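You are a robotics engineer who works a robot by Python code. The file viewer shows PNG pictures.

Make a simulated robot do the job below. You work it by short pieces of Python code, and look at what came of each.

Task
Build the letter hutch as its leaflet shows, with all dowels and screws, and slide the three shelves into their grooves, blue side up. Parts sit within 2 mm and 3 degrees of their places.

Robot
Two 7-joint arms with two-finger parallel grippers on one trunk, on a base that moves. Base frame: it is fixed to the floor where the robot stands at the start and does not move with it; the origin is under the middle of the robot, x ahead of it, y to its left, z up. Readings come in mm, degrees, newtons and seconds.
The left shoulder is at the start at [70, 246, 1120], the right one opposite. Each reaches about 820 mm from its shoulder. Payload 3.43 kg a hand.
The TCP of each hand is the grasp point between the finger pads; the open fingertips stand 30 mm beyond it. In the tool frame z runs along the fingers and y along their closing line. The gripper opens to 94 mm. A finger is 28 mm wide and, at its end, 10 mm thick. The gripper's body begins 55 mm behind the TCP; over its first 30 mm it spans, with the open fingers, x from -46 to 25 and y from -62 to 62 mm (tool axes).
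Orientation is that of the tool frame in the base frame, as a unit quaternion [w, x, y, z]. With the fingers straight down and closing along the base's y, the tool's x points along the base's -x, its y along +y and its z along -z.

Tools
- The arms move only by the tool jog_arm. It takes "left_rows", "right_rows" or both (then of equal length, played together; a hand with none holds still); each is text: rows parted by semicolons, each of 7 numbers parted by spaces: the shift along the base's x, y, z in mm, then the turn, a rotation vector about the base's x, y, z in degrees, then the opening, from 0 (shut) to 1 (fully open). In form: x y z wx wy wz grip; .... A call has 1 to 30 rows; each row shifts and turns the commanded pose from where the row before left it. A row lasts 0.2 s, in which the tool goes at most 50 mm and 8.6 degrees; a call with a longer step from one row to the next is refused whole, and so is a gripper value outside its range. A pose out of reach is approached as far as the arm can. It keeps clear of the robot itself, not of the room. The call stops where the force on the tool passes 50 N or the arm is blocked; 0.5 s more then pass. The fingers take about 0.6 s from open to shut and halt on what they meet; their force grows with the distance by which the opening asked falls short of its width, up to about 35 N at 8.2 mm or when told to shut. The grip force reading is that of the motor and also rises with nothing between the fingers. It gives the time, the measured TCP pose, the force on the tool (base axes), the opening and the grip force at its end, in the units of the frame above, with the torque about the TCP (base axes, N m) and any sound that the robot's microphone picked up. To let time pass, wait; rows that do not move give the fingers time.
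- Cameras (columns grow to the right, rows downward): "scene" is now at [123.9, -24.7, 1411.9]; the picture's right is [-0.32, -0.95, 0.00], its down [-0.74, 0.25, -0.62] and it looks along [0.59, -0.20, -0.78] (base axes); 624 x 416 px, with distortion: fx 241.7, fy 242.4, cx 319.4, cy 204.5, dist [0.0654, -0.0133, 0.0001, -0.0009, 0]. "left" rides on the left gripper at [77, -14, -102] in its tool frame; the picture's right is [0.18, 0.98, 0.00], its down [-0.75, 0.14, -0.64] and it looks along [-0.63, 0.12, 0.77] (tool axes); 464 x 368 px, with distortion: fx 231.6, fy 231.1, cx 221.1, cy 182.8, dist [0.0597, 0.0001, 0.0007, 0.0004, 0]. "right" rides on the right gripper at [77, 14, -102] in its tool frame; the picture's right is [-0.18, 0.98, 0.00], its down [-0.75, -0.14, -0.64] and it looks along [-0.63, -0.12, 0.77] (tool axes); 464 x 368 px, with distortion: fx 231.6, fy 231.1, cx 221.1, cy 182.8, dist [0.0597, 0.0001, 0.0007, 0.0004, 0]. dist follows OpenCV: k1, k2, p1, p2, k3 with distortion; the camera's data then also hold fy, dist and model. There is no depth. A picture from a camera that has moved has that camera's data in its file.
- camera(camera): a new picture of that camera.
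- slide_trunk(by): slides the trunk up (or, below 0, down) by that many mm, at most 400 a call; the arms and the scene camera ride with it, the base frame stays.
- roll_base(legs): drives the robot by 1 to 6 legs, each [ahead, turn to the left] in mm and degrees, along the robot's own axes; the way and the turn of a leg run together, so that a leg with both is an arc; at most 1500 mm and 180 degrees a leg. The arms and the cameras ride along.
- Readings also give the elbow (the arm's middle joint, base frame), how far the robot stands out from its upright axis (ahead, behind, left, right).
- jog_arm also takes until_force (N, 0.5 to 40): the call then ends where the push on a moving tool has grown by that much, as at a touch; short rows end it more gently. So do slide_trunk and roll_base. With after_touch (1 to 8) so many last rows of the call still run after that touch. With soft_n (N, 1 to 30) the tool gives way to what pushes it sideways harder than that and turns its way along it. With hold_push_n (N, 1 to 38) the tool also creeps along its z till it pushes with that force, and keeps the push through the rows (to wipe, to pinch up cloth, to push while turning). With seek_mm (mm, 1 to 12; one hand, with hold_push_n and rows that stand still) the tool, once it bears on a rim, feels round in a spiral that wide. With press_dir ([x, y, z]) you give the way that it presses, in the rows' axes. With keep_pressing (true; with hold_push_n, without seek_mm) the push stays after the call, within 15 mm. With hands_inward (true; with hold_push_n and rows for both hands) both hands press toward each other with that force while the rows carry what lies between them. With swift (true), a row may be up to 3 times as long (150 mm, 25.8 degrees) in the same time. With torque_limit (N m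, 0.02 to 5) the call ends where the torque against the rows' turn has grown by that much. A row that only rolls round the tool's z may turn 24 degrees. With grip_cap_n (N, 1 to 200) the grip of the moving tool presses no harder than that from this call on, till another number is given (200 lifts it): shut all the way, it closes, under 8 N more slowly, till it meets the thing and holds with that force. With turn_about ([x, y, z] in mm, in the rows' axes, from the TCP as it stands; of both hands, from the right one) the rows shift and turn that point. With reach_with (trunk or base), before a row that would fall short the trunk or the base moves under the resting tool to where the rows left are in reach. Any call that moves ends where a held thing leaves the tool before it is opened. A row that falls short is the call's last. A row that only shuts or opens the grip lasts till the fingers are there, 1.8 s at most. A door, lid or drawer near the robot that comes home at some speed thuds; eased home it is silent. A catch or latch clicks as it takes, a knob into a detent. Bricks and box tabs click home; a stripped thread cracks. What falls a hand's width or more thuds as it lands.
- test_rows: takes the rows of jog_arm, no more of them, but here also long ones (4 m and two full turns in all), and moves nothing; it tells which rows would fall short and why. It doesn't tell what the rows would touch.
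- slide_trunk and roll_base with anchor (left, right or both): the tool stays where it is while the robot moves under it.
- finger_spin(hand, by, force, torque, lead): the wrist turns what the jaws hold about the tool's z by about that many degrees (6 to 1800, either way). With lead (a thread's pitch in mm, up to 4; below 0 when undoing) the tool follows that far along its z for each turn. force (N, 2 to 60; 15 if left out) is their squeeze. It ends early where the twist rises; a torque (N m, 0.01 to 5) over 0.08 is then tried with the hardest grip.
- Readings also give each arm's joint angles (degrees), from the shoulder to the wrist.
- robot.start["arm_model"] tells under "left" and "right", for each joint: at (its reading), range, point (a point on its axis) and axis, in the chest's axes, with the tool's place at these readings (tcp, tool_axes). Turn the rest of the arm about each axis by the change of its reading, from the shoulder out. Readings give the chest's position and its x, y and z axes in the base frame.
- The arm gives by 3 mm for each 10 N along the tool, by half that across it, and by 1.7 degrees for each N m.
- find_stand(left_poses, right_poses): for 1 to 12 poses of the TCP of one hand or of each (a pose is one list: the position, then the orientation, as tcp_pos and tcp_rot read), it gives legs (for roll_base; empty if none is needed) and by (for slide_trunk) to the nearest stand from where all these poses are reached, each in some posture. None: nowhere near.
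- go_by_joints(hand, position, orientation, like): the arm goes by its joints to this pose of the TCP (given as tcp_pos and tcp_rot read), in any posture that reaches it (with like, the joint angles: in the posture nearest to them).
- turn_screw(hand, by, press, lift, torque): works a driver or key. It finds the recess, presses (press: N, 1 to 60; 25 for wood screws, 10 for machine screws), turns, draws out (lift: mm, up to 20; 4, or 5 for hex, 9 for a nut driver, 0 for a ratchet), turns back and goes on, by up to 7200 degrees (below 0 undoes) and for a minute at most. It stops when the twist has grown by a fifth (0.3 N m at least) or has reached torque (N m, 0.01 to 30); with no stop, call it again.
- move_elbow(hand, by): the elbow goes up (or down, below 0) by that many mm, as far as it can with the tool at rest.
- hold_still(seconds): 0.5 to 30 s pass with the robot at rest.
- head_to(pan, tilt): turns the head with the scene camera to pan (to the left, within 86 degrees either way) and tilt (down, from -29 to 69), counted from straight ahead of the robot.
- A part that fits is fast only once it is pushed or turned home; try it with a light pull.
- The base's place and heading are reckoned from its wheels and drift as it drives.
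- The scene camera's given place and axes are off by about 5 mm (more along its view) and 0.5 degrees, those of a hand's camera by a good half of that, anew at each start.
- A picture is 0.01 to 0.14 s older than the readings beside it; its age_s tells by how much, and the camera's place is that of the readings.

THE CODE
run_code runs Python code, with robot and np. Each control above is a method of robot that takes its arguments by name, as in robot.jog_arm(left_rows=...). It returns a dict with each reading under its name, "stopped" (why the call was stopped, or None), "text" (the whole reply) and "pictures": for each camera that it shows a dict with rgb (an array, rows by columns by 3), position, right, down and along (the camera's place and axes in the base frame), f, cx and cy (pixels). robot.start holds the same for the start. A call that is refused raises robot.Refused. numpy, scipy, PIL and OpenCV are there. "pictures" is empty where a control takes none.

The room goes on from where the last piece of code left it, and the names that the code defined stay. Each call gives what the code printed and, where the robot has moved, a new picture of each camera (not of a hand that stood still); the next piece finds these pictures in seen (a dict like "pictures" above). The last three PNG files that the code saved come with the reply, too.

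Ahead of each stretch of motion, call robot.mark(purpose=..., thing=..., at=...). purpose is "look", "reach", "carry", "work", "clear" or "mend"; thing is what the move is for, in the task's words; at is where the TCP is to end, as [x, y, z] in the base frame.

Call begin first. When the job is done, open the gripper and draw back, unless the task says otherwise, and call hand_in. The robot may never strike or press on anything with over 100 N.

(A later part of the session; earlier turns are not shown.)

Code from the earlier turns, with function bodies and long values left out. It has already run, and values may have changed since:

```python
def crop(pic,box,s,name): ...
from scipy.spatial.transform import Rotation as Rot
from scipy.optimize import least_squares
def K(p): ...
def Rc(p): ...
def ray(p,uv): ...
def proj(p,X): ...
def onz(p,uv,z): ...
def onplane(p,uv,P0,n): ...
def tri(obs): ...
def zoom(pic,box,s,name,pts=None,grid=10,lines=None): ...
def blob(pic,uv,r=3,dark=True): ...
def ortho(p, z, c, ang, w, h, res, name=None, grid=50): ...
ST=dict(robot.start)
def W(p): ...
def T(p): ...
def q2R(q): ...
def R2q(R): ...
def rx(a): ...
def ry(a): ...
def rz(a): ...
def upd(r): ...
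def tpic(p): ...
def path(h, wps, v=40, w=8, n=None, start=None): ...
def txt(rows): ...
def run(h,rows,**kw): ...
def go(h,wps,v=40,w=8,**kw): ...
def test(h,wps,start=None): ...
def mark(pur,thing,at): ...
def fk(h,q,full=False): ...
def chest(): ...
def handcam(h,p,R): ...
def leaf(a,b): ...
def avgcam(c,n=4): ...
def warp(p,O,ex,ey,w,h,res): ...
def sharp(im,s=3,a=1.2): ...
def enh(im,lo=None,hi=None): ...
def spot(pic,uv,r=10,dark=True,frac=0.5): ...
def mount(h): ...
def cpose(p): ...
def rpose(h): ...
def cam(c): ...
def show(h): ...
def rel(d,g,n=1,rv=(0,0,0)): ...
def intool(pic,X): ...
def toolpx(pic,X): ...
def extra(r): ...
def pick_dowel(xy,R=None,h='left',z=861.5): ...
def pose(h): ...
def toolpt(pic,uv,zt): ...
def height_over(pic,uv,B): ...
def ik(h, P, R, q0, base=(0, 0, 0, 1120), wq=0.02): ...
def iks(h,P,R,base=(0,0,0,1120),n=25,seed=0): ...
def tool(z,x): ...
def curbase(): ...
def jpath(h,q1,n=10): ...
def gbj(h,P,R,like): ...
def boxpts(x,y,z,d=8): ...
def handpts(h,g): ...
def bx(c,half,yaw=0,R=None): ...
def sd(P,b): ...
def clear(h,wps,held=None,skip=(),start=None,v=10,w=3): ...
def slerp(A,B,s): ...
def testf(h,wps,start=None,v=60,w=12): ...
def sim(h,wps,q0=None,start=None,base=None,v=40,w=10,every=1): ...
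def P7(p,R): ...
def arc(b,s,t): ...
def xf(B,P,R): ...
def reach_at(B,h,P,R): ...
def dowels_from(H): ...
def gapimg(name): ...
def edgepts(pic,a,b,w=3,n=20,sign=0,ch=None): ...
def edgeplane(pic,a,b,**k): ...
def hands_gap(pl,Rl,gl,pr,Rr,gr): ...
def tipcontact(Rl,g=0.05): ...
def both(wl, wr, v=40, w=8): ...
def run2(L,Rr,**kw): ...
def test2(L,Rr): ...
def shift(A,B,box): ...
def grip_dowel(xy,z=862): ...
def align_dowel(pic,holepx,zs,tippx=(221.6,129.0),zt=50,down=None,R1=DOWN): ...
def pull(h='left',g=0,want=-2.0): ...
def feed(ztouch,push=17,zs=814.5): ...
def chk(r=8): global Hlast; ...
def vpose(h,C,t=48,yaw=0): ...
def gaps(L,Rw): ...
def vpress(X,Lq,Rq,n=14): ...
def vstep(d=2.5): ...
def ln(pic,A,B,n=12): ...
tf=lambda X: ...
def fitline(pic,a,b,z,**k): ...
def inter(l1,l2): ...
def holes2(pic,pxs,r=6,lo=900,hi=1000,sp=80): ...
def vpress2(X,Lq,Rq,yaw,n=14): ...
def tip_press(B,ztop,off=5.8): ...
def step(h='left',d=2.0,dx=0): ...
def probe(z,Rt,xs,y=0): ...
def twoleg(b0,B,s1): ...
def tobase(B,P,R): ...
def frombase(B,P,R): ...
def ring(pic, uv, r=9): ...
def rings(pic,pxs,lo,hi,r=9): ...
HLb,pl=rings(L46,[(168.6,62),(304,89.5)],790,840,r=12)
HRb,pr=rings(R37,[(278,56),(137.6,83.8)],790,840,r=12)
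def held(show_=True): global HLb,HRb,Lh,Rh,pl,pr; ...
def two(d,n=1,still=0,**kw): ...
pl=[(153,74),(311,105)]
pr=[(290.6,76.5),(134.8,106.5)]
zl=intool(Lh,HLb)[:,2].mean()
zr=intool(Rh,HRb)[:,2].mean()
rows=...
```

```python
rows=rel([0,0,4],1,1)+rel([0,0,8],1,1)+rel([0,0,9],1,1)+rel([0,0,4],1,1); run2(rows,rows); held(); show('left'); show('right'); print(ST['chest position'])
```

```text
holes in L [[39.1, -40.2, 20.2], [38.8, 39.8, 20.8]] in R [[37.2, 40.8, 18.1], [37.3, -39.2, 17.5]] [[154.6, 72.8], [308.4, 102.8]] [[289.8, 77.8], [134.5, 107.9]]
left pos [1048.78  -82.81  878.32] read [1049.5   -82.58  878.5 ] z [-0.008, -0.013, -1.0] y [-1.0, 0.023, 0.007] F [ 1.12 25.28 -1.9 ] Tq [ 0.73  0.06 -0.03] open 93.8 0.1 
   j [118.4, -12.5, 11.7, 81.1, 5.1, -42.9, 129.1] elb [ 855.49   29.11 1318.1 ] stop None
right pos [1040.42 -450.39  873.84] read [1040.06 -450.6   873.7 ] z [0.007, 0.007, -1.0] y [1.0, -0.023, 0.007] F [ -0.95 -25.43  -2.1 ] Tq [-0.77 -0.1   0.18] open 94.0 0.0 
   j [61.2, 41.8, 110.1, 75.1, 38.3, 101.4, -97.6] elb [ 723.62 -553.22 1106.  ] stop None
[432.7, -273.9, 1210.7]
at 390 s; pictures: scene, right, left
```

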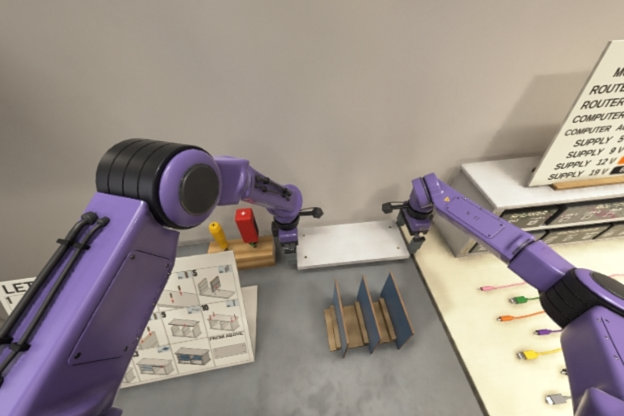

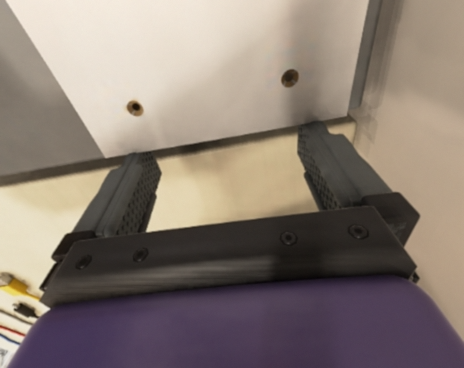

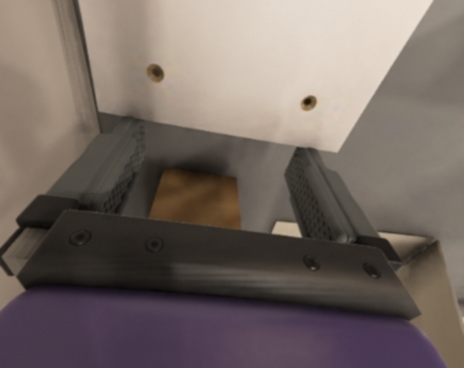

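```python
rows=rel([0,0,6],1,1)+rel([-1,0,14],1,1)+rel([-10,0,110],1,5)+rel([-3,0,14],1,1)+rel([-1,0,6],1,1)
t=test2(rows,rows); print(t)
if 'every row' in t: run2(rows,rows); show('left'); show('right'); held()
b1=curbase(); back=[[-368.8,-14.7],[-70,33.4]]; b=b1
for s,t in back:
    for f in (.25,.5,.75,1):
        bb=arc(b,s*f,t*f); print(np.round(bb[:3]),frombase(bb,*tobase(b1,*pose('left')))[0].round(),frombase(bb,*tobase(b1,*pose('right')))[0].round(),'leg',round(np.hypot(bb[0]-541,bb[1]+433)-272-18))
    b=bb
```

```text
every row is in reach
left pos [1033.83  -83.77 1028.37] read [1033.48  -83.26 1028.8 ] z [-0.008, -0.011, -1.0] y [-1.0, 0.023, 0.007] F [ 1.26 27.69 -1.9 ] Tq [ 0.71  0.08 -0.02] open 93.8 0.0 
   j [140.9, -8.3, 17.4, 91.1, 10.3, -57.8, 134.2] elb [ 798.02   54.08 1414.2 ] stop None
right pos [1025.98 -450.27 1023.87] read [1025.42 -450.12 1024.3 ] z [0.009, 0.007, -1.0] y [1.0, -0.025, 0.009] F [ -0.94 -28.53  -2.6 ] Tq [-0.85 -0.08  0.22] open 94.0 0.1 
   j [77.4, 48.9, 108.4, 86.5, 39.9, 120.6, -102.2] elb [ 714.4  -579.15 1171.9 ] stop None
holes in L [[39.0, -40.1, 20.2], [38.7, 39.9, 20.8]] in R [[37.3, 40.8, 18.3], [37.4, -39.2, 17.6]] [[154.7, 73.0], [308.3, 103.0]] [[289.8, 77.4], [134.5, 107.6]]
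[412. -85. -12.] [ 943. -102. 1028.] [ 912. -467. 1024.] leg 81
[322. -64. -15.] [ 851. -115. 1028.] [ 797. -477. 1024.] leg 139
[234. -36. -19.] [ 759. -121. 1028.] [ 681. -479. 1024.] leg 212
[148.  -4. -23.] [ 666. -122. 1028.] [ 566. -474. 1024.] leg 292
[131.   2. -14.] [ 661.  -40. 1028.] [ 613. -403. 1024.] leg 308
[114.   5.  -6.] [ 644.   41. 1028.] [ 649. -326. 1024.] leg 322
[96.  6.  2.] [ 616.  118. 1028.] [ 674. -244. 1024.] leg 334
[79.  4. 11.] [ 577.  190. 1028.] [ 687. -159. 1024.] leg 346
at 392 s; pictures: scene, right, left
```

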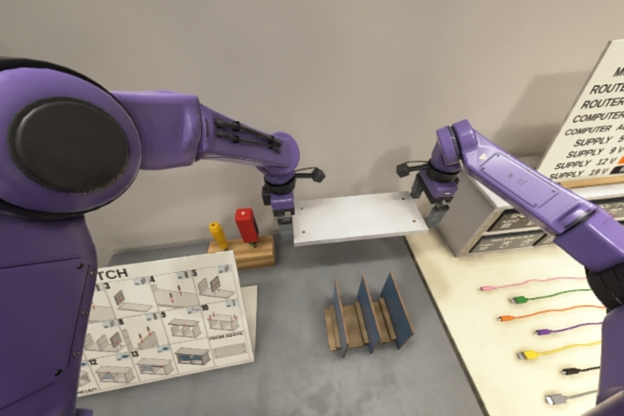

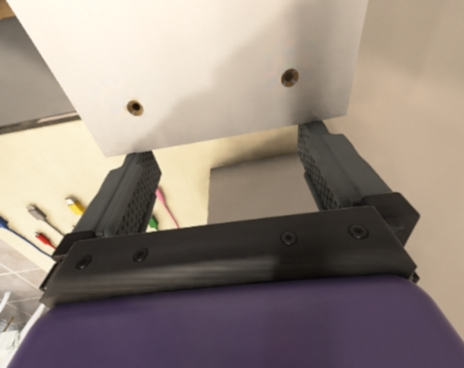

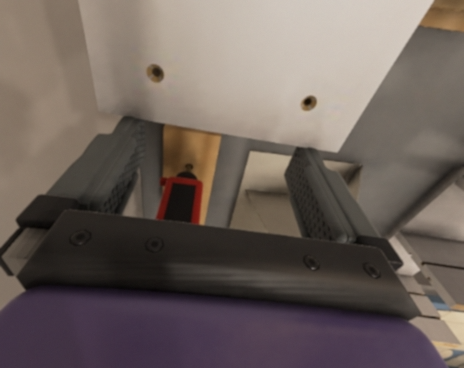

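```python
L47=avgcam('left',6); S12=avgcam('scene',6); zoom(L47,(145,150,225,230),12,'c.png',grid=5)
mark('carry','top board',[687,-159,1024])
r=upd(robot.roll_base(legs=back)); print(r['stopped'],extra(r),curbase()); show('left'); show('right'); held()
S13=avgcam('scene',4); ortho(S13,956,(560,175),0,420,220,0.4,'a.png',grid=20)
```

```text
None [] (np.float64(80.95240196378064), np.float64(3.974747324608916), np.float64(10.845312521585917), np.float64(1209.7))
left pos [ 579.76  191.77 1028.29] read [ 578.82  191.77 1028.6 ] z [-0.004, -0.014, -1.0] y [-0.954, -0.301, 0.008] F [-7.42 25.75 -1.9 ] Tq [ 0.66  0.29 -0.01] open 93.8 0.0 
   j [140.9, -8.3, 17.4, 91.0, 10.4, -58.0, 134.1] elb [ 311.71  247.76 1411.7 ] stop None
right pos [ 689.45 -158.75 1024.56] read [ 689.29 -159.36 1025.  ] z [0.006, 0.011, -1.0] y [0.954, 0.301, 0.009] F [  7.11 -25.76  -2.3 ] Tq [-0.69 -0.34  0.27] open 94.0 0.0 
   j [77.5, 48.9, 108.3, 86.4, 40.1, 120.4, -102.2] elb [ 438.25 -377.95 1174.  ] stop None
holes in L [[38.9, -40.1, 20.4], [38.7, 39.9, 21.1]] in R [[37.2, 40.7, 18.7], [37.2, -39.3, 17.9]] [[154.9, 73.0], [308.3, 102.9]] [[289.3, 77.5], [134.6, 107.7]]
at 399 s; pictures: scene, right, left, c.png, a.png
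```

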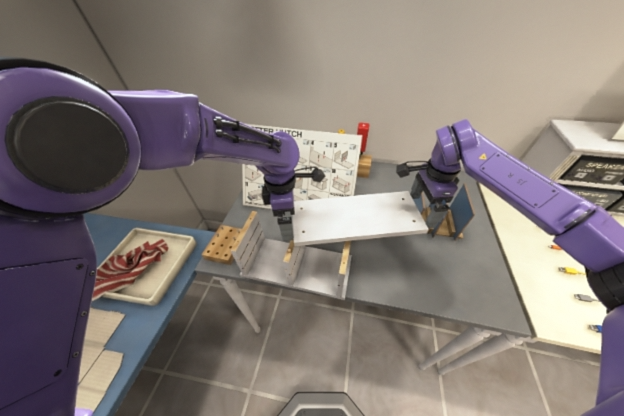

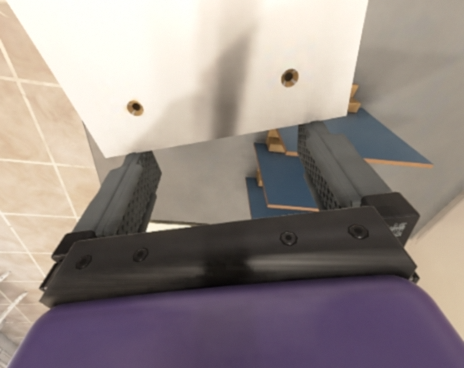

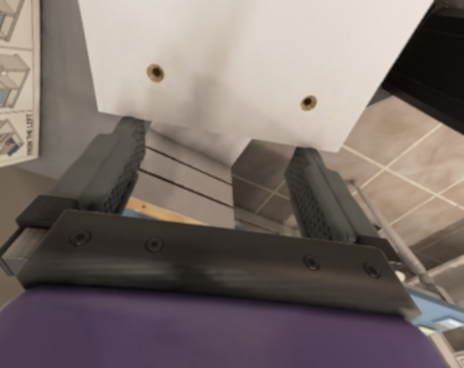

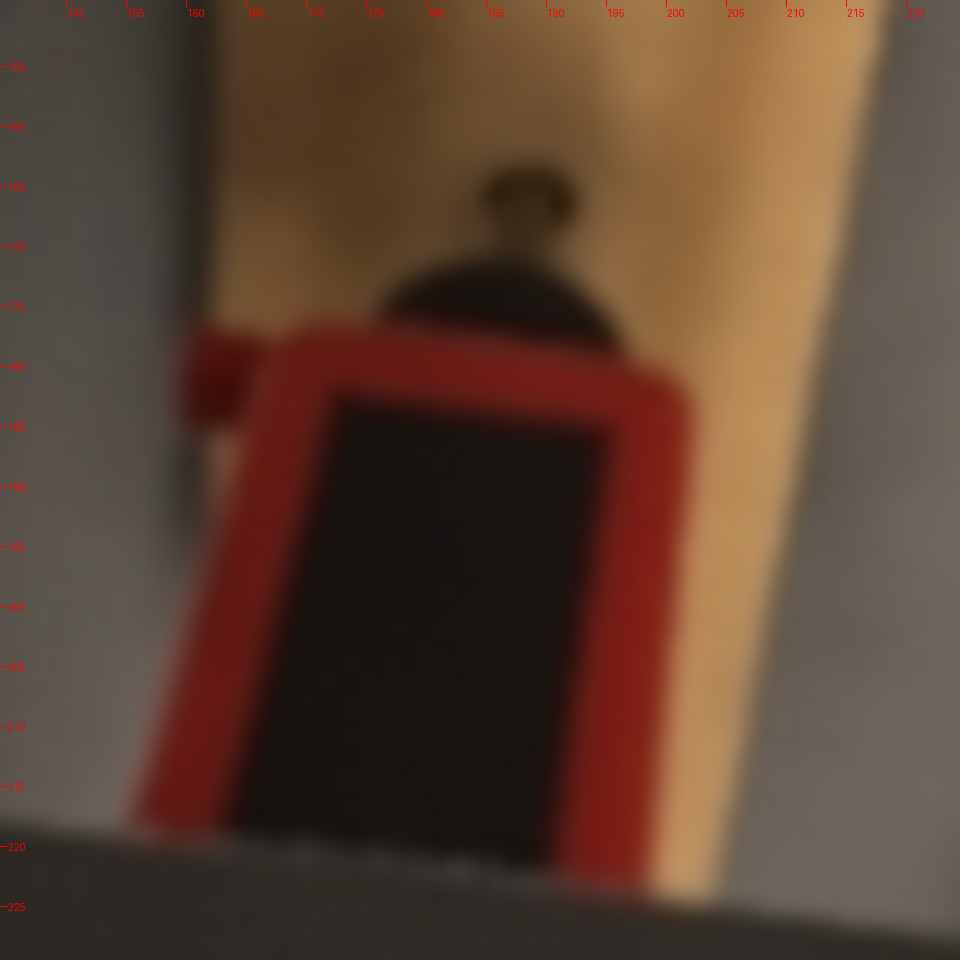

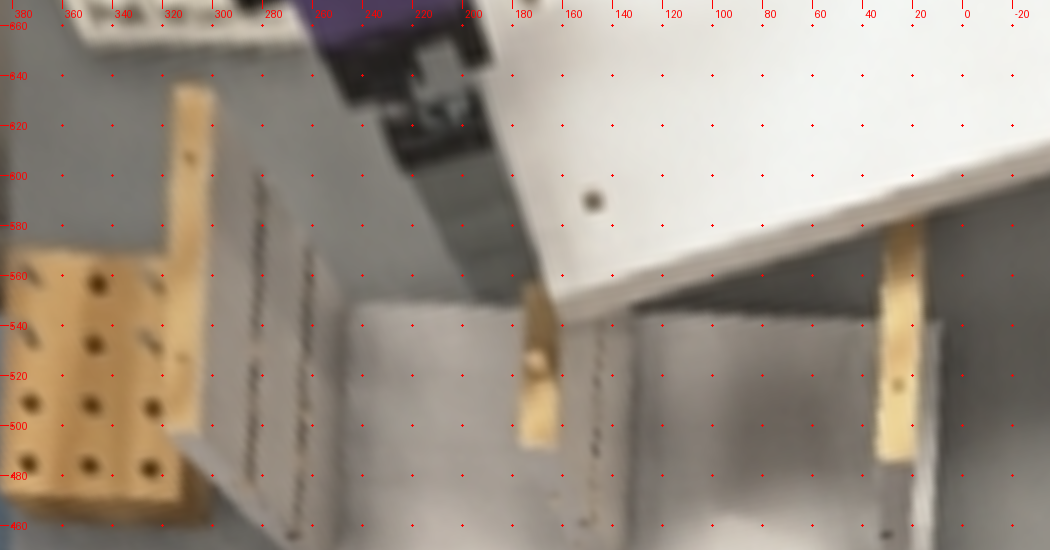

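```python
def boardpose():
    a,b=HLb.mean(0),HRb.mean(0); d=a-b; return (a+b)/2,-np.degrees(np.arctan2(d[0],d[1]))
def rigid(dC,dth,n,still=0,ease=True,pen=13.0,dpitch=0):
    pL,pR=pose('left')[0],pose('right')[0]; h=(pL-pR)/2; h=h*(1-pen/np.linalg.norm(h))
    s=np.linspace(0,1,n+1); 
    if ease and n>3: s=s*s*(3-2*s)*.7+.3*s
    L=[];Rr=[]; ax=h/np.linalg.norm(h)
    for a,b in zip(s[:-1],s[1:]):
        dh=(rz(dth*b)-rz(dth*a))@h; dc=np.array(dC,float)*(b-a); rv=np.array([0,0,dth*(b-a)])+ax*dpitch*(b-a)
        L.append(np.r_[W(dc+dh),W(rv),1]); Rr.append(np.r_[W(dc-dh),W(rv),1])
    return L+rel([0,0,0],1,still),Rr+rel([0,0,0],1,still)
C0,y0=boardpose(); print(C0,y0)
YH=-2.3; CH=np.array([561.5,172.3,0]); tgt=CH+rz(YH)@np.array([80,0,0])
mark('carry','top board',[634,-13,1011])
L,Rr=rigid([tgt[0]-C0[0],tgt[1]-C0[1],-13],YH-y0,12); t=test2(L,Rr); print(t)
if 'every row' in t:
    run2(L,Rr); show('left'); show('right'); held(); print(boardpose())
    zoom(Lh,(200,0,464,240),4,'a.png'); zoom(Rh,(0,0,264,240),4,'b.png')
```

```text
[ 635.76   16.13 1006.93] 17.409298136605155
every row is in reach
left pos [ 643.67  357.21 1016.79] read [ 644.44  357.92 1017.2 ] z [-0.008, -0.008, -1.0] y [-1.0, 0.028, 0.008] F [ 3.14 30.34 -1.6 ] Tq [0.79 0.13 0.31] open 93.8 0.0 
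   j [125.7, 7.6, 11.4, 68.1, 4.0, -70.4, 105.5] elb [ 342.71  340.86 1350.1 ] stop None
right pos [ 634.48  -11.09 1010.5 ] read [ 634.12  -11.73 1010.8 ] z [0.005, 0.011, -1.0] y [1.0, -0.029, 0.005] F [ -3.34 -29.24  -3.2 ] Tq [-0.86 -0.14  0.49] open 94.0 0.0 
   j [74.5, 31.7, 108.9, 89.9, 33.4, 123.9, -65.9] elb [ 469.14 -300.75 1147.1 ] stop None
holes in L [[38.9, -40.1, 20.4], [38.7, 39.9, 21.0]] in R [[37.2, 40.6, 18.4], [37.2, -39.4, 18.0]] [[154.9, 73.0], [308.4, 102.9]] [[289.4, 77.8], [134.6, 107.8]]
(array([639.19, 172.21, 994.23]), np.float64(-0.9966456824499212))
at 402 s; pictures: scene, right, left, a.png, b.png
```

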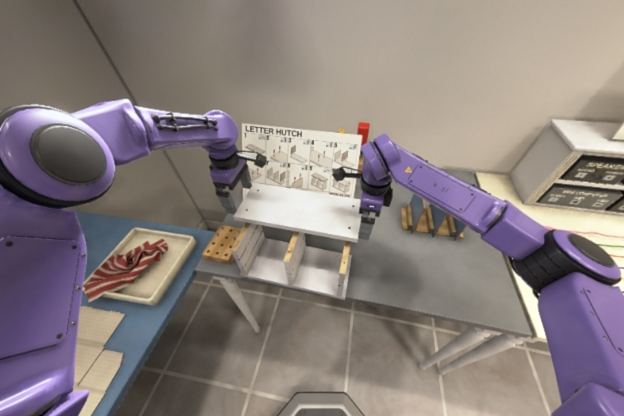

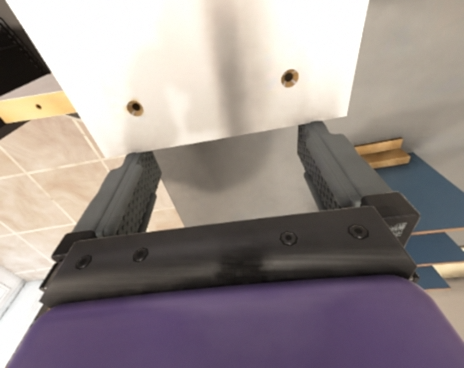

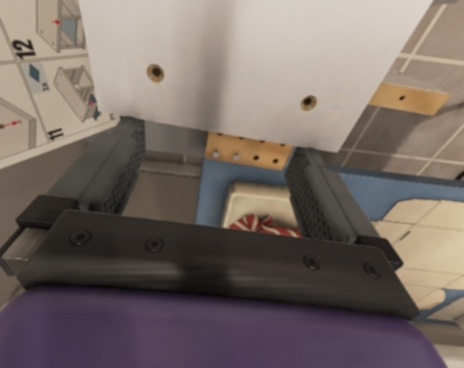

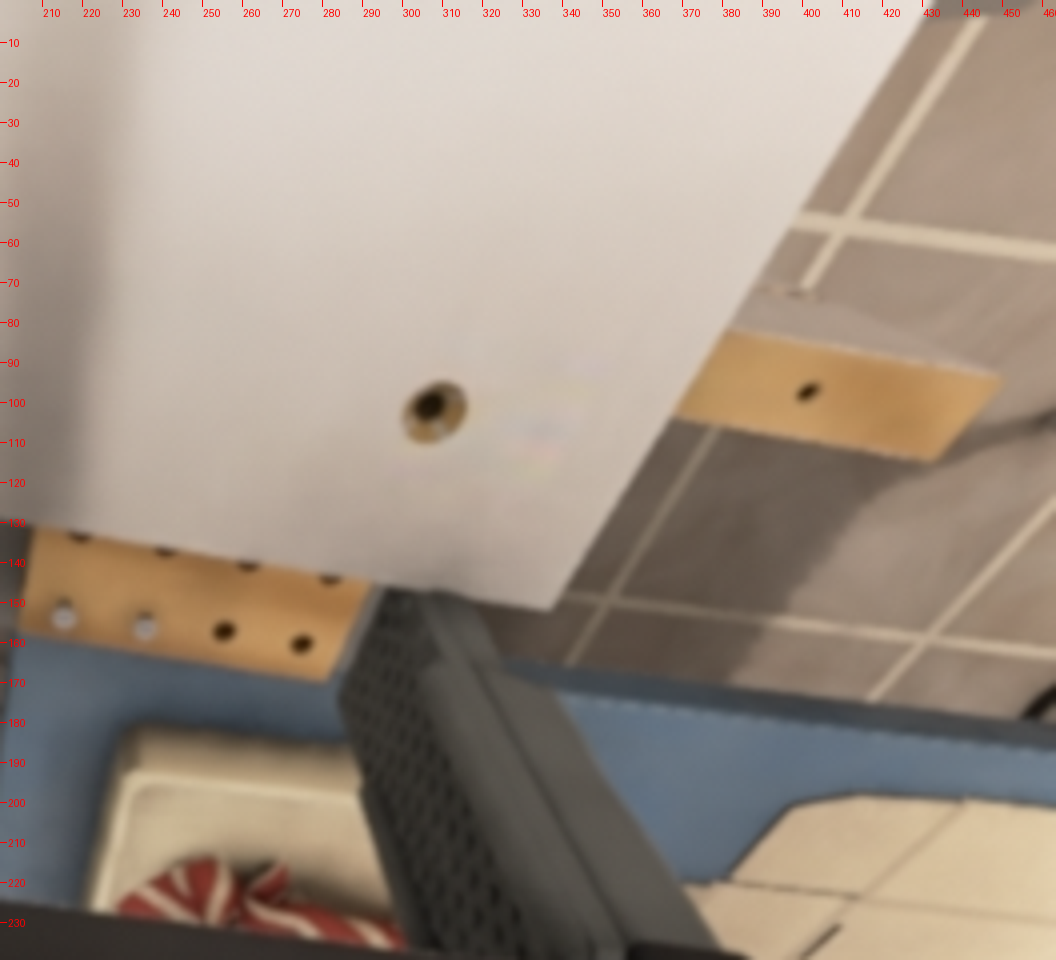

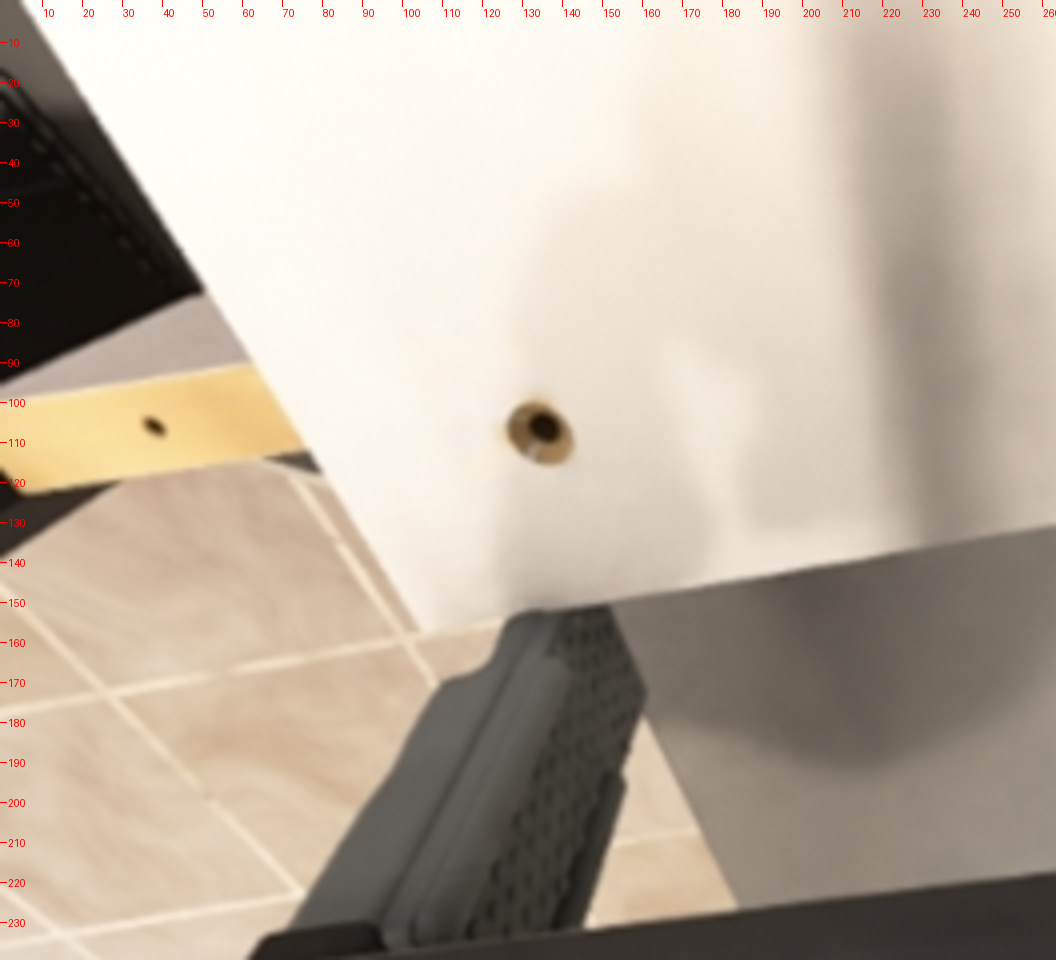

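```python
Lh=avgcam('left',8); Rh=avgcam('right',8); S14=avgcam('scene',10)
zoom(S14,(222,172,372,305),8,'a.png')
```

```text
at 402 s; pictures: a.png
```

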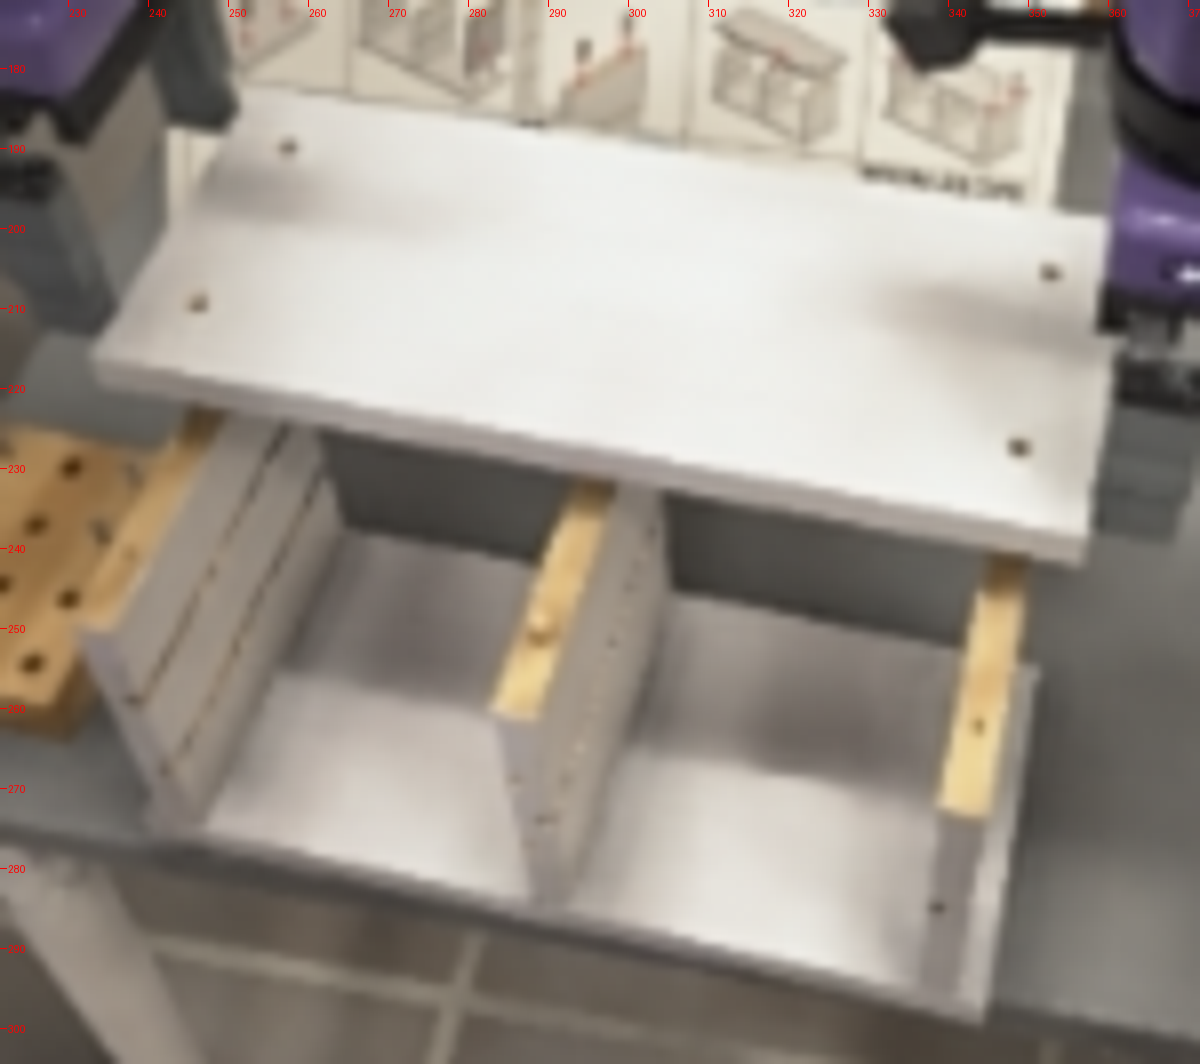

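```python
def blob(pic,uv,r=3,ch=2,sig=1.3):
    g=pic['rgb'][...,ch].astype(float); u,v=np.round(uv).astype(int); yy,xx=np.mgrid[v-r:v+r+1,u-r:u+r+1]; w=g[v-r:v+r+1,u-r:u+r+1]
    f=lambda x:(x[0]+x[1]*(xx-u)+x[2]*(yy-v)-x[3]*np.exp(-((xx-x[4])**2+(yy-x[5])**2)/(2*x[6]**2))-w).ravel()
    s=least_squares(f,[np.median(w),0,0,np.median(w)-w.min(),uv[0],uv[1],sig]); return s.x[4:6]
def corrcam(pic,x):
    q=dict(pic); M=Rot.from_rotvec(x[3:6],degrees=True).as_matrix(); q['position']=pic['position']+x[:3]
    for k in ('right','down','along'): q[k]=M@pic[k]
    return q
def objT(x): return np.array(x[:3]),Rot.from_euler('zyx',x[3:6],degrees=True).as_matrix()
def bundle(cams,objs,pts,edges,cpri,verbose=True):
    # cams: name->pic; objs: name->(x0[6],sigma[6]); pts: (cam,obj,X,uv,sig); edges: (cam,obj,A,B,P,sig)
    cn=list(cams); on=list(objs)
    def unpack(x): return {k:corrcam(cams[k],x[6*i:6*i+6]) for i,k in enumerate(cn)},{k:x[6*(len(cn)+i):6*(len(cn)+i)+6] for i,k in enumerate(on)}
    def res(x,split=False):
        C,O=unpack(x); out=[]
        for c,o,X,uv,sg in pts:
            t,R=objT(O[o]); out.append((proj(C[c],t+R@np.array(X,float))-uv)/sg)
        for c,o,A,B,P,sg in edges:
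            t,R=objT(O[o]); n=np.cross(t+R@np.array(A,float)-C[c]['position'],R@(np.array(B,float)-A)); n/=np.linalg.norm(n)
            D=ray(C[c],P); out.append((D@n)/(D@C[c]['along'])*C[c]['f']*np.linalg.norm(n-(n@C[c]['along'])*C[c]['along'])**-1/(sg*np.sqrt(len(P)/2)))
        if split: return out
        for i,k in enumerate(cn): m,sg=cpri[k]; out.append((x[6*i:6*i+6]-m)/sg)
        for k in on: out.append((O[k]-objs[k][0])/objs[k][1])
        return np.concatenate(out)
    x0=np.concatenate([np.array(cpri[k][0],float)*np.ones(6) for k in cn]+[objs[k][0] for k in on]).astype(float)
    s=least_squares(res,x0,loss='soft_l1',f_scale=2); C,O=unpack(s.x)
    if verbose:
        rs=res(s.x,True)
        print('pt res',[(p[0],(r*p[4]).round(1).tolist()) for p,r in zip(pts,rs)]); print('edge res',[(e[0],round(float(r.mean()*e[5]*np.sqrt(len(r)/2)),2)) for e,r in zip(edges,rs[len(pts):])])
        for i,k in enumerate(cn): print('cam',k,s.x[6*i:6*i+6].round(2))
        for k in on: print(k,O[k].round(2))
    return O,C,s
def relp(O):
    t,R=objT(O['h']); return (O['b'][:3]-t)@R,O['b'][3]-O['h'][3]
held(False)
HS=np.array([2.5,2.5,2.5,.4,.4,.4]); SS=np.array([5,5,5,.5,.5,.5])
def board_hand_obs(Lh,Rh):
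    pts=[('L','b',(40,144,0),pl[0],.3),('L','b',(-40,144,0),pl[1],.3),('R','b',(40,-144,0),pr[0],.3),('R','b',(-40,-144,0),pr[1],.3)]
    ed=[('L','b',(70,0,0),(70,1,0),edgepts(Lh,(83,15),(98,105),n=8),.4),('L','b',(-70,0,0),(-70,1,0),edgepts(Lh,(420,18),(342,144),n=8),.4),
        ('R','b',(70,0,0),(70,1,0),edgepts(Rh,(366,15),(349,108),n=8),.4),('R','b',(-70,0,0),(-70,1,0),edgepts(Rh,(15,17),(100,148),n=8),.4)]
    return pts,ed
pts,ed=board_hand_obs(Lh,Rh)
pts+=[('S','b',X,blob(S14,uv),.25) for X,uv in (((40,144,0),(257.5,189.8)),((-40,144,0),(246.2,209.3)),((40,-144,0),(352.8,205.4)),((-40,-144,0),(348.9,227.4)))]
pts+=[('L','h',(-40,144,0),spot(Lh,(401.3,97.4),5),.3),('R','h',(-40,-144,0),spot(Rh,(37.8,106),5),.3),('S','h',(-40,-144,0),blob(S14,(343.8,262.1),2,ch=0,sig=.9),.25),('S','h',(-40,144,0),blob(S14,(237.5,240.7),2,ch=0,sig=.9),.5),
      ('L','h',(-70,137,0),(449.8,93.7),.7),('L','h',(-70,151,0),(433,115),.7),('R','h',(-70,-151,0),(5,123),.7)]
ed+=[('S','b',(-70,0,0),(-70,1,0),edgepts(S14,(250,218.3),(350,236.5),w=1.5,n=12),.3),
     ('L','h',(0,151,0),(1,151,0),edgepts(Lh,(374,104.7),(428,114),n=8),.4),('R','h',(0,-151,0),(1,-151,0),edgepts(Rh,(10,122.2),(60,114),n=8),.4),
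     ('L','h',(0,137,0),(1,137,0),edgepts(Lh,(386,83),(440,92),n=8,ch=2),.4),('R','h',(0,-137,0),(1,-137,0),edgepts(Rh,(5,98.7),(56,91),n=8,ch=0),.4),
     ('S','h',(-70,0,0),(-70,1,0),np.vstack([edgepts(S14,(284.5,260.2),(287.5,260.8),w=2,n=3,ch=0),edgepts(S14,(340,272.6),(343.5,273.2),w=2,n=3,ch=0),edgepts(S14,(232,249.6),(234.5,250),w=2,n=3,ch=0)]),.3)]
O,Cc,sol=bundle({'L':Lh,'R':Rh,'S':S14},{'b':(np.array([639,172,994,-1,0,0.]),np.array([20,20,20,5,1.5,1.5])),'h':(np.array([561.5,172.3,955.5,-2.3,0,0]),np.array([20,20,1.5,5,.1,.1]))},pts,ed,{'L':(0,HS),'R':(0,HS),'S':(0,SS)})
print(relp(O)); cov=np.linalg.inv(sol.jac.T@sol.jac); J=np.zeros((4,30)); 
for i in range(4): J[i,18+i]=1;J[i,24+i]=-1
print('sd',np.sqrt(np.diag(J@cov@J.T)))
```

```text
pt res [('L', [0.0, -0.1]), ('L', [0.1, 0.2]), ('R', [0.1, -0.1]), ('R', [-0.2, 0.2]), ('S', [0.0, 0.0]), ('S', [0.0, -0.1]), ('S', [0.1, -0.1]), ('S', [0.1, 0.1]), ('L', [-0.5, 0.5]), ('R', [0.1, 0.1]), ('S', [-0.1, -0.2]), ('S', [-0.1, -0.2]), ('L', [1.2, 0.9]), ('L', [0.6, -0.3]), ('R', [-0.6, -0.6])]
edge res [('L', -0.01), ('L', -0.07), ('R', 0.03), ('R', -0.12), ('S', 0.11), ('L', -0.5), ('R', 0.84), ('L', -0.03), ('R', -0.76), ('S', 0.07)]
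cam L [ 2.17 -1.47 -1.1  -0.11  0.14  0.01]
cam R [-1.42  1.06  1.33  0.01  0.11  0.15]
cam S [-2.54  1.47  1.7   0.22 -0.04  0.19]
b [639.46 171.91 994.37  -1.67   0.79   0.18]
h [560.32 172.85 955.27  -2.01  -0.01   0.01]
(array([79.14,  1.84, 39.08]), np.float64(0.3379942214547069))
sd [0.42 0.45 0.7  0.14]
at 402 s; pictures: none, as the robot has not moved
```

```python
O0,Cc0,sol0=O,Cc,sol; Lh0,Rh0=Lh,Rh
mark('work','top board onto its dowels',[555,-10,1000])
d=rz(O['h'][3])@np.array([-79.14,-1.84,0]); d[2]=-10
L,Rr=rigid(d,-0.4,6,dpitch=-0.7); t=test2(L,Rr); print(t)
if 'every row' in t:
    run2(L,Rr); show('left'); show('right'); held(); print(boardpose())
    Lh=avgcam('left',8); Rh=avgcam('right',8); S15=avgcam('scene',10); zoom(S15,(212,182,372,305),7,'a.png')
```

```text
every row is in reach
left pos [ 566.11  356.76 1005.14] read [ 566.46  356.8  1005.3 ] z [0.003, -0.01, -1.0] y [-0.999, 0.037, -0.003] F [ 4.04 34.11 -2.4 ] Tq [0.93 0.13 0.32] open 93.8 0.0 
   j [138.3, 11.4, 8.0, 93.2, -3.8, -55.0, 102.8] elb [ 299.72  351.56 1403.4 ] stop None
right pos [ 553.94  -10.6  1000.36] read [ 553.77  -11.4  1000.5 ] z [0.015, 0.002, -1.0] y [0.999, -0.037, 0.015] F [ -2.64 -33.58  -2.5 ] Tq [-0.79 -0.18  0.48] open 94.0 0.2 
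   j [69.3, 36.9, 109.6, 108.6, 30.8, 126.5, -54.4] elb [ 454.55 -325.53 1130.8 ] stop None
holes in L [[38.7, -40.2, 20.9], [38.8, 39.8, 20.6]] in R [[36.9, 40.7, 18.5], [37.3, -39.3, 17.3]] [[154.8, 73.1], [308.4, 102.9]] [[289.4, 78.2], [134.2, 107.9]]
(array([560.52, 172.55, 983.49]), np.float64(-1.6137285781915829))
at 403 s; pictures: scene, right, left, a.png
```

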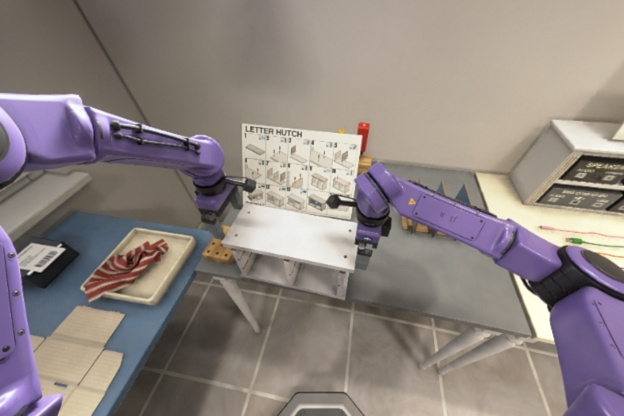

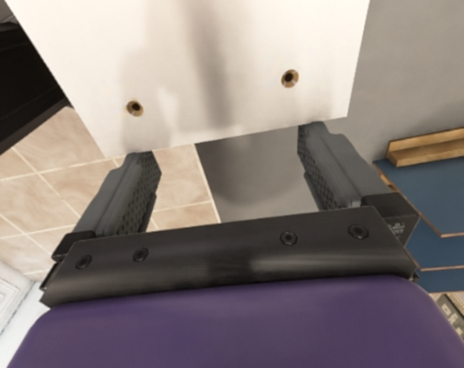

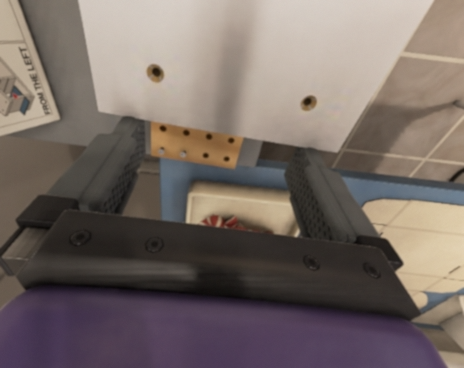

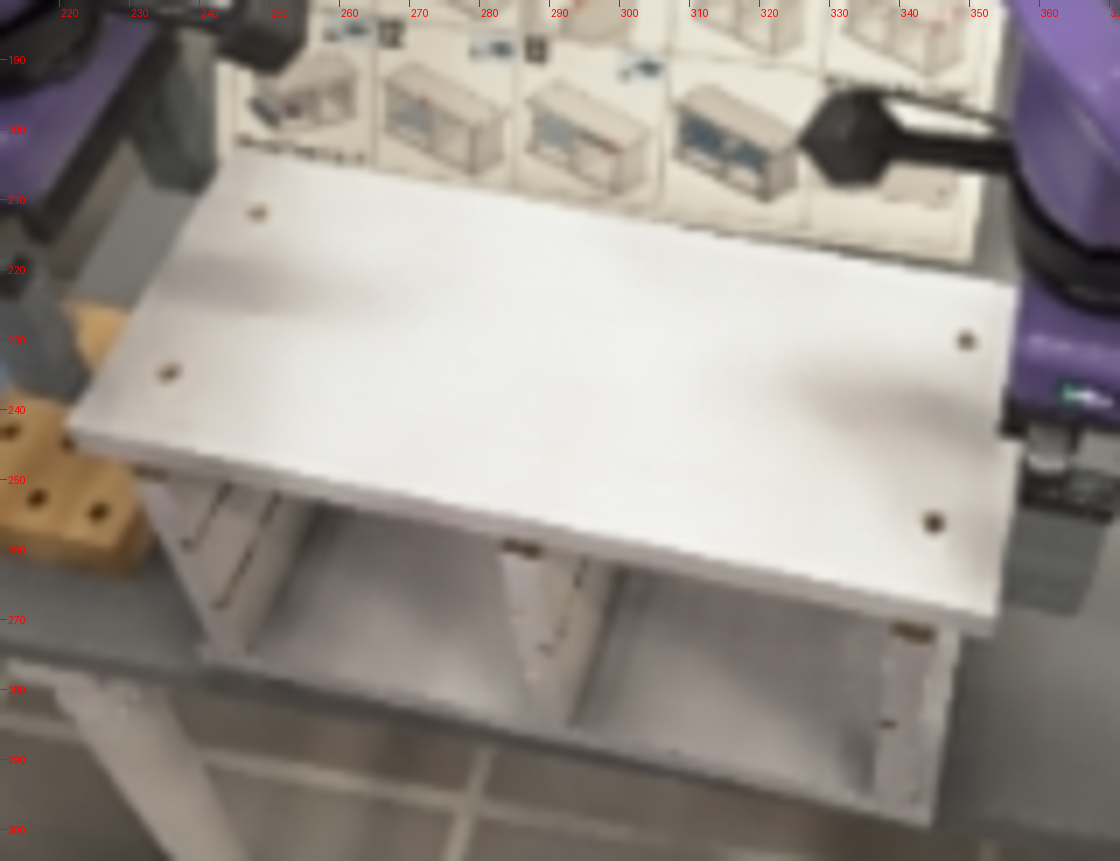

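```python
for box in ((200,246,228,266),(335,275,352,302),(250,135,345,172),(400,335,470,380)): print(shift(S14,S15,box))
def anchors(pic,pxs,z): return onz(pic,[spot(pic,a,4) for a in pxs],z)
A0=anchors(Cc0['L'],[(255.5,157.3),(275,160.5)],830); print(A0)
pa=[spot(Lh,a,4) for a in [(205.7,155.2),(226.4,158.5)]]; print(pa,onz(corrcam(Lh,sol0.x[:6]),pa,830))
def fit_now(S,sh,spx,pa=None):
    held(False); pts,ed=board_hand_obs(Lh,Rh)
    Sc=dict(Cc0['S']); Sc['rgb']=S['rgb']
    sp=[blob(S,uv) for uv in spx]
    pts+=[('S','b',X,uv-sh,.2) for X,uv in zip(((40,144,0),(-40,144,0),(40,-144,0),(-40,-144,0)),sp)]
    if pa is not None: pts+=[('L','w',X,uv,.4) for X,uv in zip(A0,pa)]
    c,y=boardpose(); hs=np.array([1,1,1,.25,.25,.25])
    O,C,s=bundle({'L':Lh,'R':Rh,'S':Sc},{'b':(np.r_[c,y,0,0],np.array([20,20,20,5,1.5,1.5])),'w':(np.zeros(6),np.ones(6)*.001)},pts,ed,{'L':(sol0.x[:6],hs),'R':(sol0.x[6:12],hs),'S':(0,np.ones(6)*.01)})
    O['h']=O0['h']; print('REL',relp(O)); return O,sp
sh=shift(S14,S15,(200,246,228,266))[0]
O1,sp=fit_now(S15,sh,[(248.3,211.8),(235.6,234.6),(349.6,230),(344.9,256.2)],pa)
```

```text
(array([-0.03,  0.25]), 0.98)
(array([-0.27,  0.72]), 0.804)
(array([0.04, 0.08]), 0.7)
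(array([-0.06,  0.04]), 0.998)
[[574.77 456.71 830.  ]
 [544.63 458.1  830.  ]]
[array([205.3 , 155.04]), array([226.14, 158.44])] [[574.72 456.11 830.  ]
 [544.85 457.41 830.  ]]
pt res [('L', [0.1, -0.2]), ('L', [0.3, 0.3]), ('R', [0.2, -0.1]), ('R', [-0.1, 0.1]), ('S', [0.1, -0.0]), ('S', [-0.2, -0.0]), ('S', [0.0, -0.0]), ('S', [-0.1, 0.1]), ('L', [-0.1, 0.0]), ('L', [0.1, 0.1])]
edge res [('L', -0.04), ('L', -0.3), ('R', 0.09), ('R', 0.0)]
cam L [ 1.86 -1.98 -1.6   0.09  0.08  0.04]
cam R [-0.73  0.96  1.89 -0.08  0.15  0.27]
cam S [-0.  0.  0.  0.  0.  0.]
b [560.92 172.01 983.97  -2.11   0.23  -0.24]
w [ 0. -0. -0. -0.  0.  0.]
REL (array([ 0.64, -0.82, 28.7 ]), np.float64(-0.0969645227307816))
at 403 s; pictures: none, as the robot has not moved
```

```python
run2(rel([-0.4,0.7+2.5,-2.5],1,1),rel([-0.4,0.7-2.5,-2.5],1,1)); z0=(pose('left')[0][2],pose('right')[0][2]); print(T(ST['left_force']),T(ST['right_force']),z0)
for i in range(4):
    r=two([0,0,-4],1,3); FL,FR=T(r['left_mean force']),T(r['right_mean force'])
    if FL[2]+FR[2]>5: break
held()
Lh=avgcam('left',6); Rh=avgcam('right',6); S16=avgcam('scene',8); zoom(S16,(212,182,372,305),7,'a.png')
```

```text
[ 2.54 23.79 -1.3 ] [ -2.58 -23.7   -2.9 ] (np.float64(1002.8526232023736), np.float64(998.8319828118347))
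t 405.0 FL [ 2.37 25.02 -2.34] FR [ -2.51 -24.72  -2.7 ] [ 566.37  357.16 1000.47] [552.86  -9.76 994.64] []
t 406.1 FL [ 0.86 25.17  2.46] FR [  0.02 -23.86   1.24] [566.17 357.84 997.61] [553.34 -10.47 992.84] []
t 407.0 FL [ 1.49 24.19  6.56] FR [  0.2  -22.72   5.39] [567.03 357.7  996.08] [553.45 -10.53 990.02] []
holes in L [[38.7, -40.3, 21.5], [38.9, 39.7, 20.8]] in R [[37.0, 40.8, 18.1], [37.5, -39.2, 17.3]] [[155.0, 72.8], [308.2, 102.6]] [[289.8, 78.3], [134.2, 107.6]]
at 407 s; pictures: scene, right, left, a.png
```

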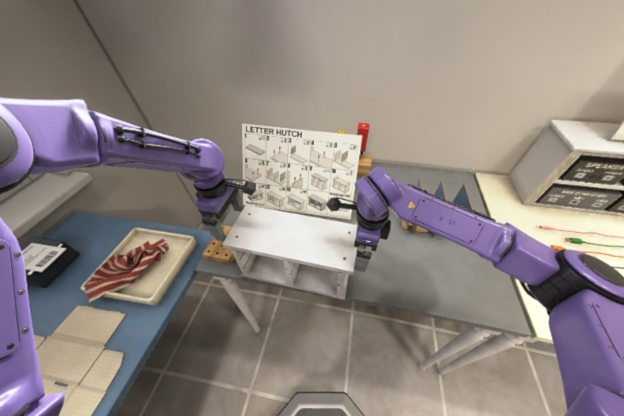

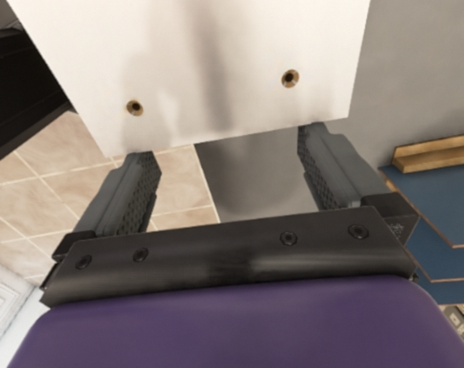

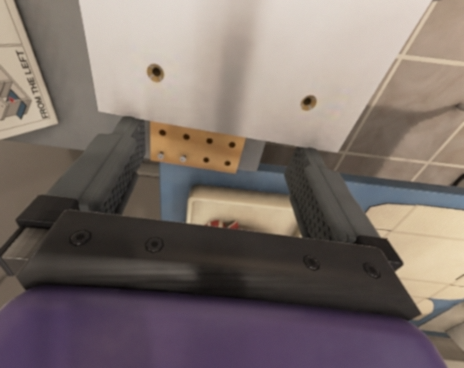

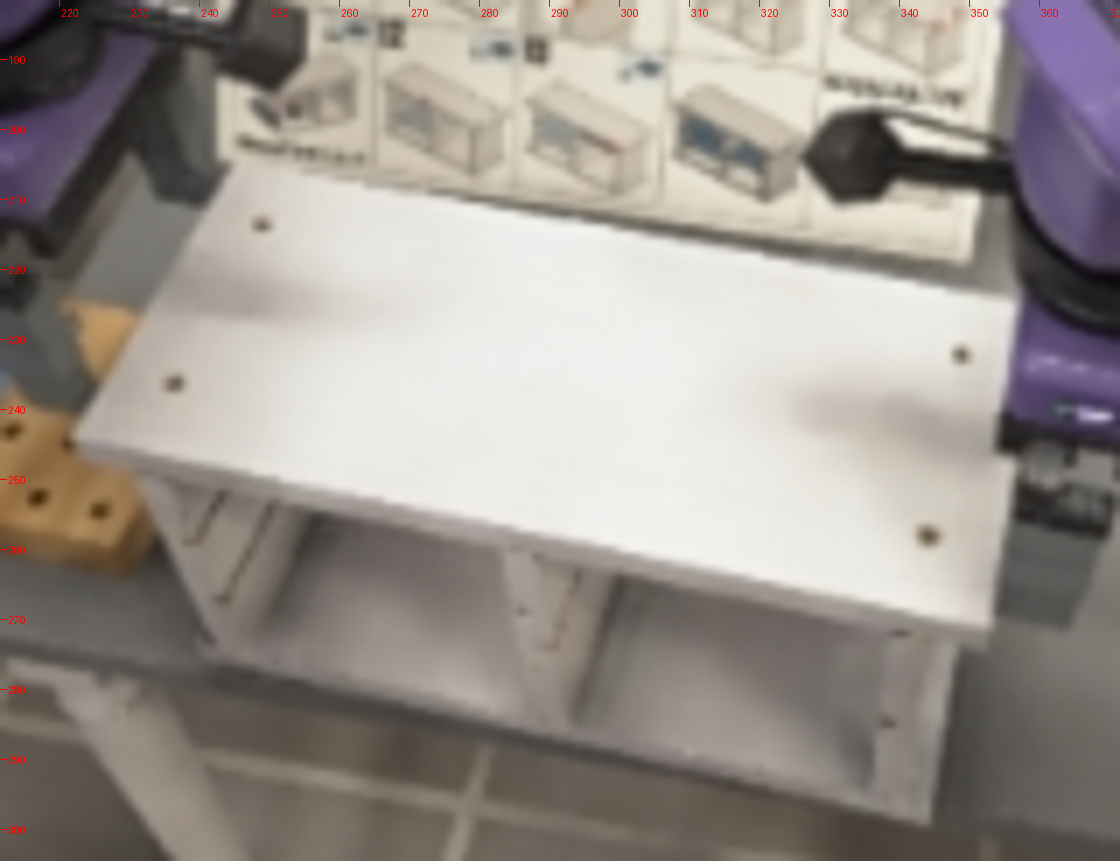

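```python
O2,sp=fit_now(S16,np.array([0,0.1]),[(249,213.5),(236.4,236.2),(348.9,232.2),(344.2,258)])
r=two([0,0,-5],1,3); held()
```

```text
pt res [('L', [-0.0, -0.0]), ('L', [0.0, 0.0]), ('R', [0.2, -0.1]), ('R', [-0.1, 0.1]), ('S', [0.2, -0.1]), ('S', [-0.3, 0.0]), ('S', [0.1, -0.0]), ('S', [0.1, 0.2])]
edge res [('L', 0.02), ('L', -0.04), ('R', 0.04), ('R', -0.03)]
cam L [ 2.15 -1.26 -1.47 -0.07  0.14  0.01]
cam R [ 0.45  2.6   1.92  0.09 -0.02  0.25]
cam S [-0. -0. -0. -0.  0. -0.]
b [561.6  172.88 973.93  -2.22  -0.14   0.07]
w [0. 0. 0. 0. 0. 0.]
REL (array([ 1.29,  0.07, 18.66]), np.float64(-0.20991814320318625))
t 407.9 FL [ 1.1  26.25  4.64] FR [  0.01 -25.3    7.11] [565.79 356.49 989.47] [553.11 -11.66 986.64] []
holes in L [[39.0, -40.8, 14.6], [39.0, 39.1, 13.9]] in R [[36.9, 40.9, 17.4], [37.4, -39.1, 16.6]] [[150.6, 76.1], [311.2, 107.4]] [[290.3, 78.8], [134.1, 108.4]]
at 408 s; pictures: scene, right, left
```

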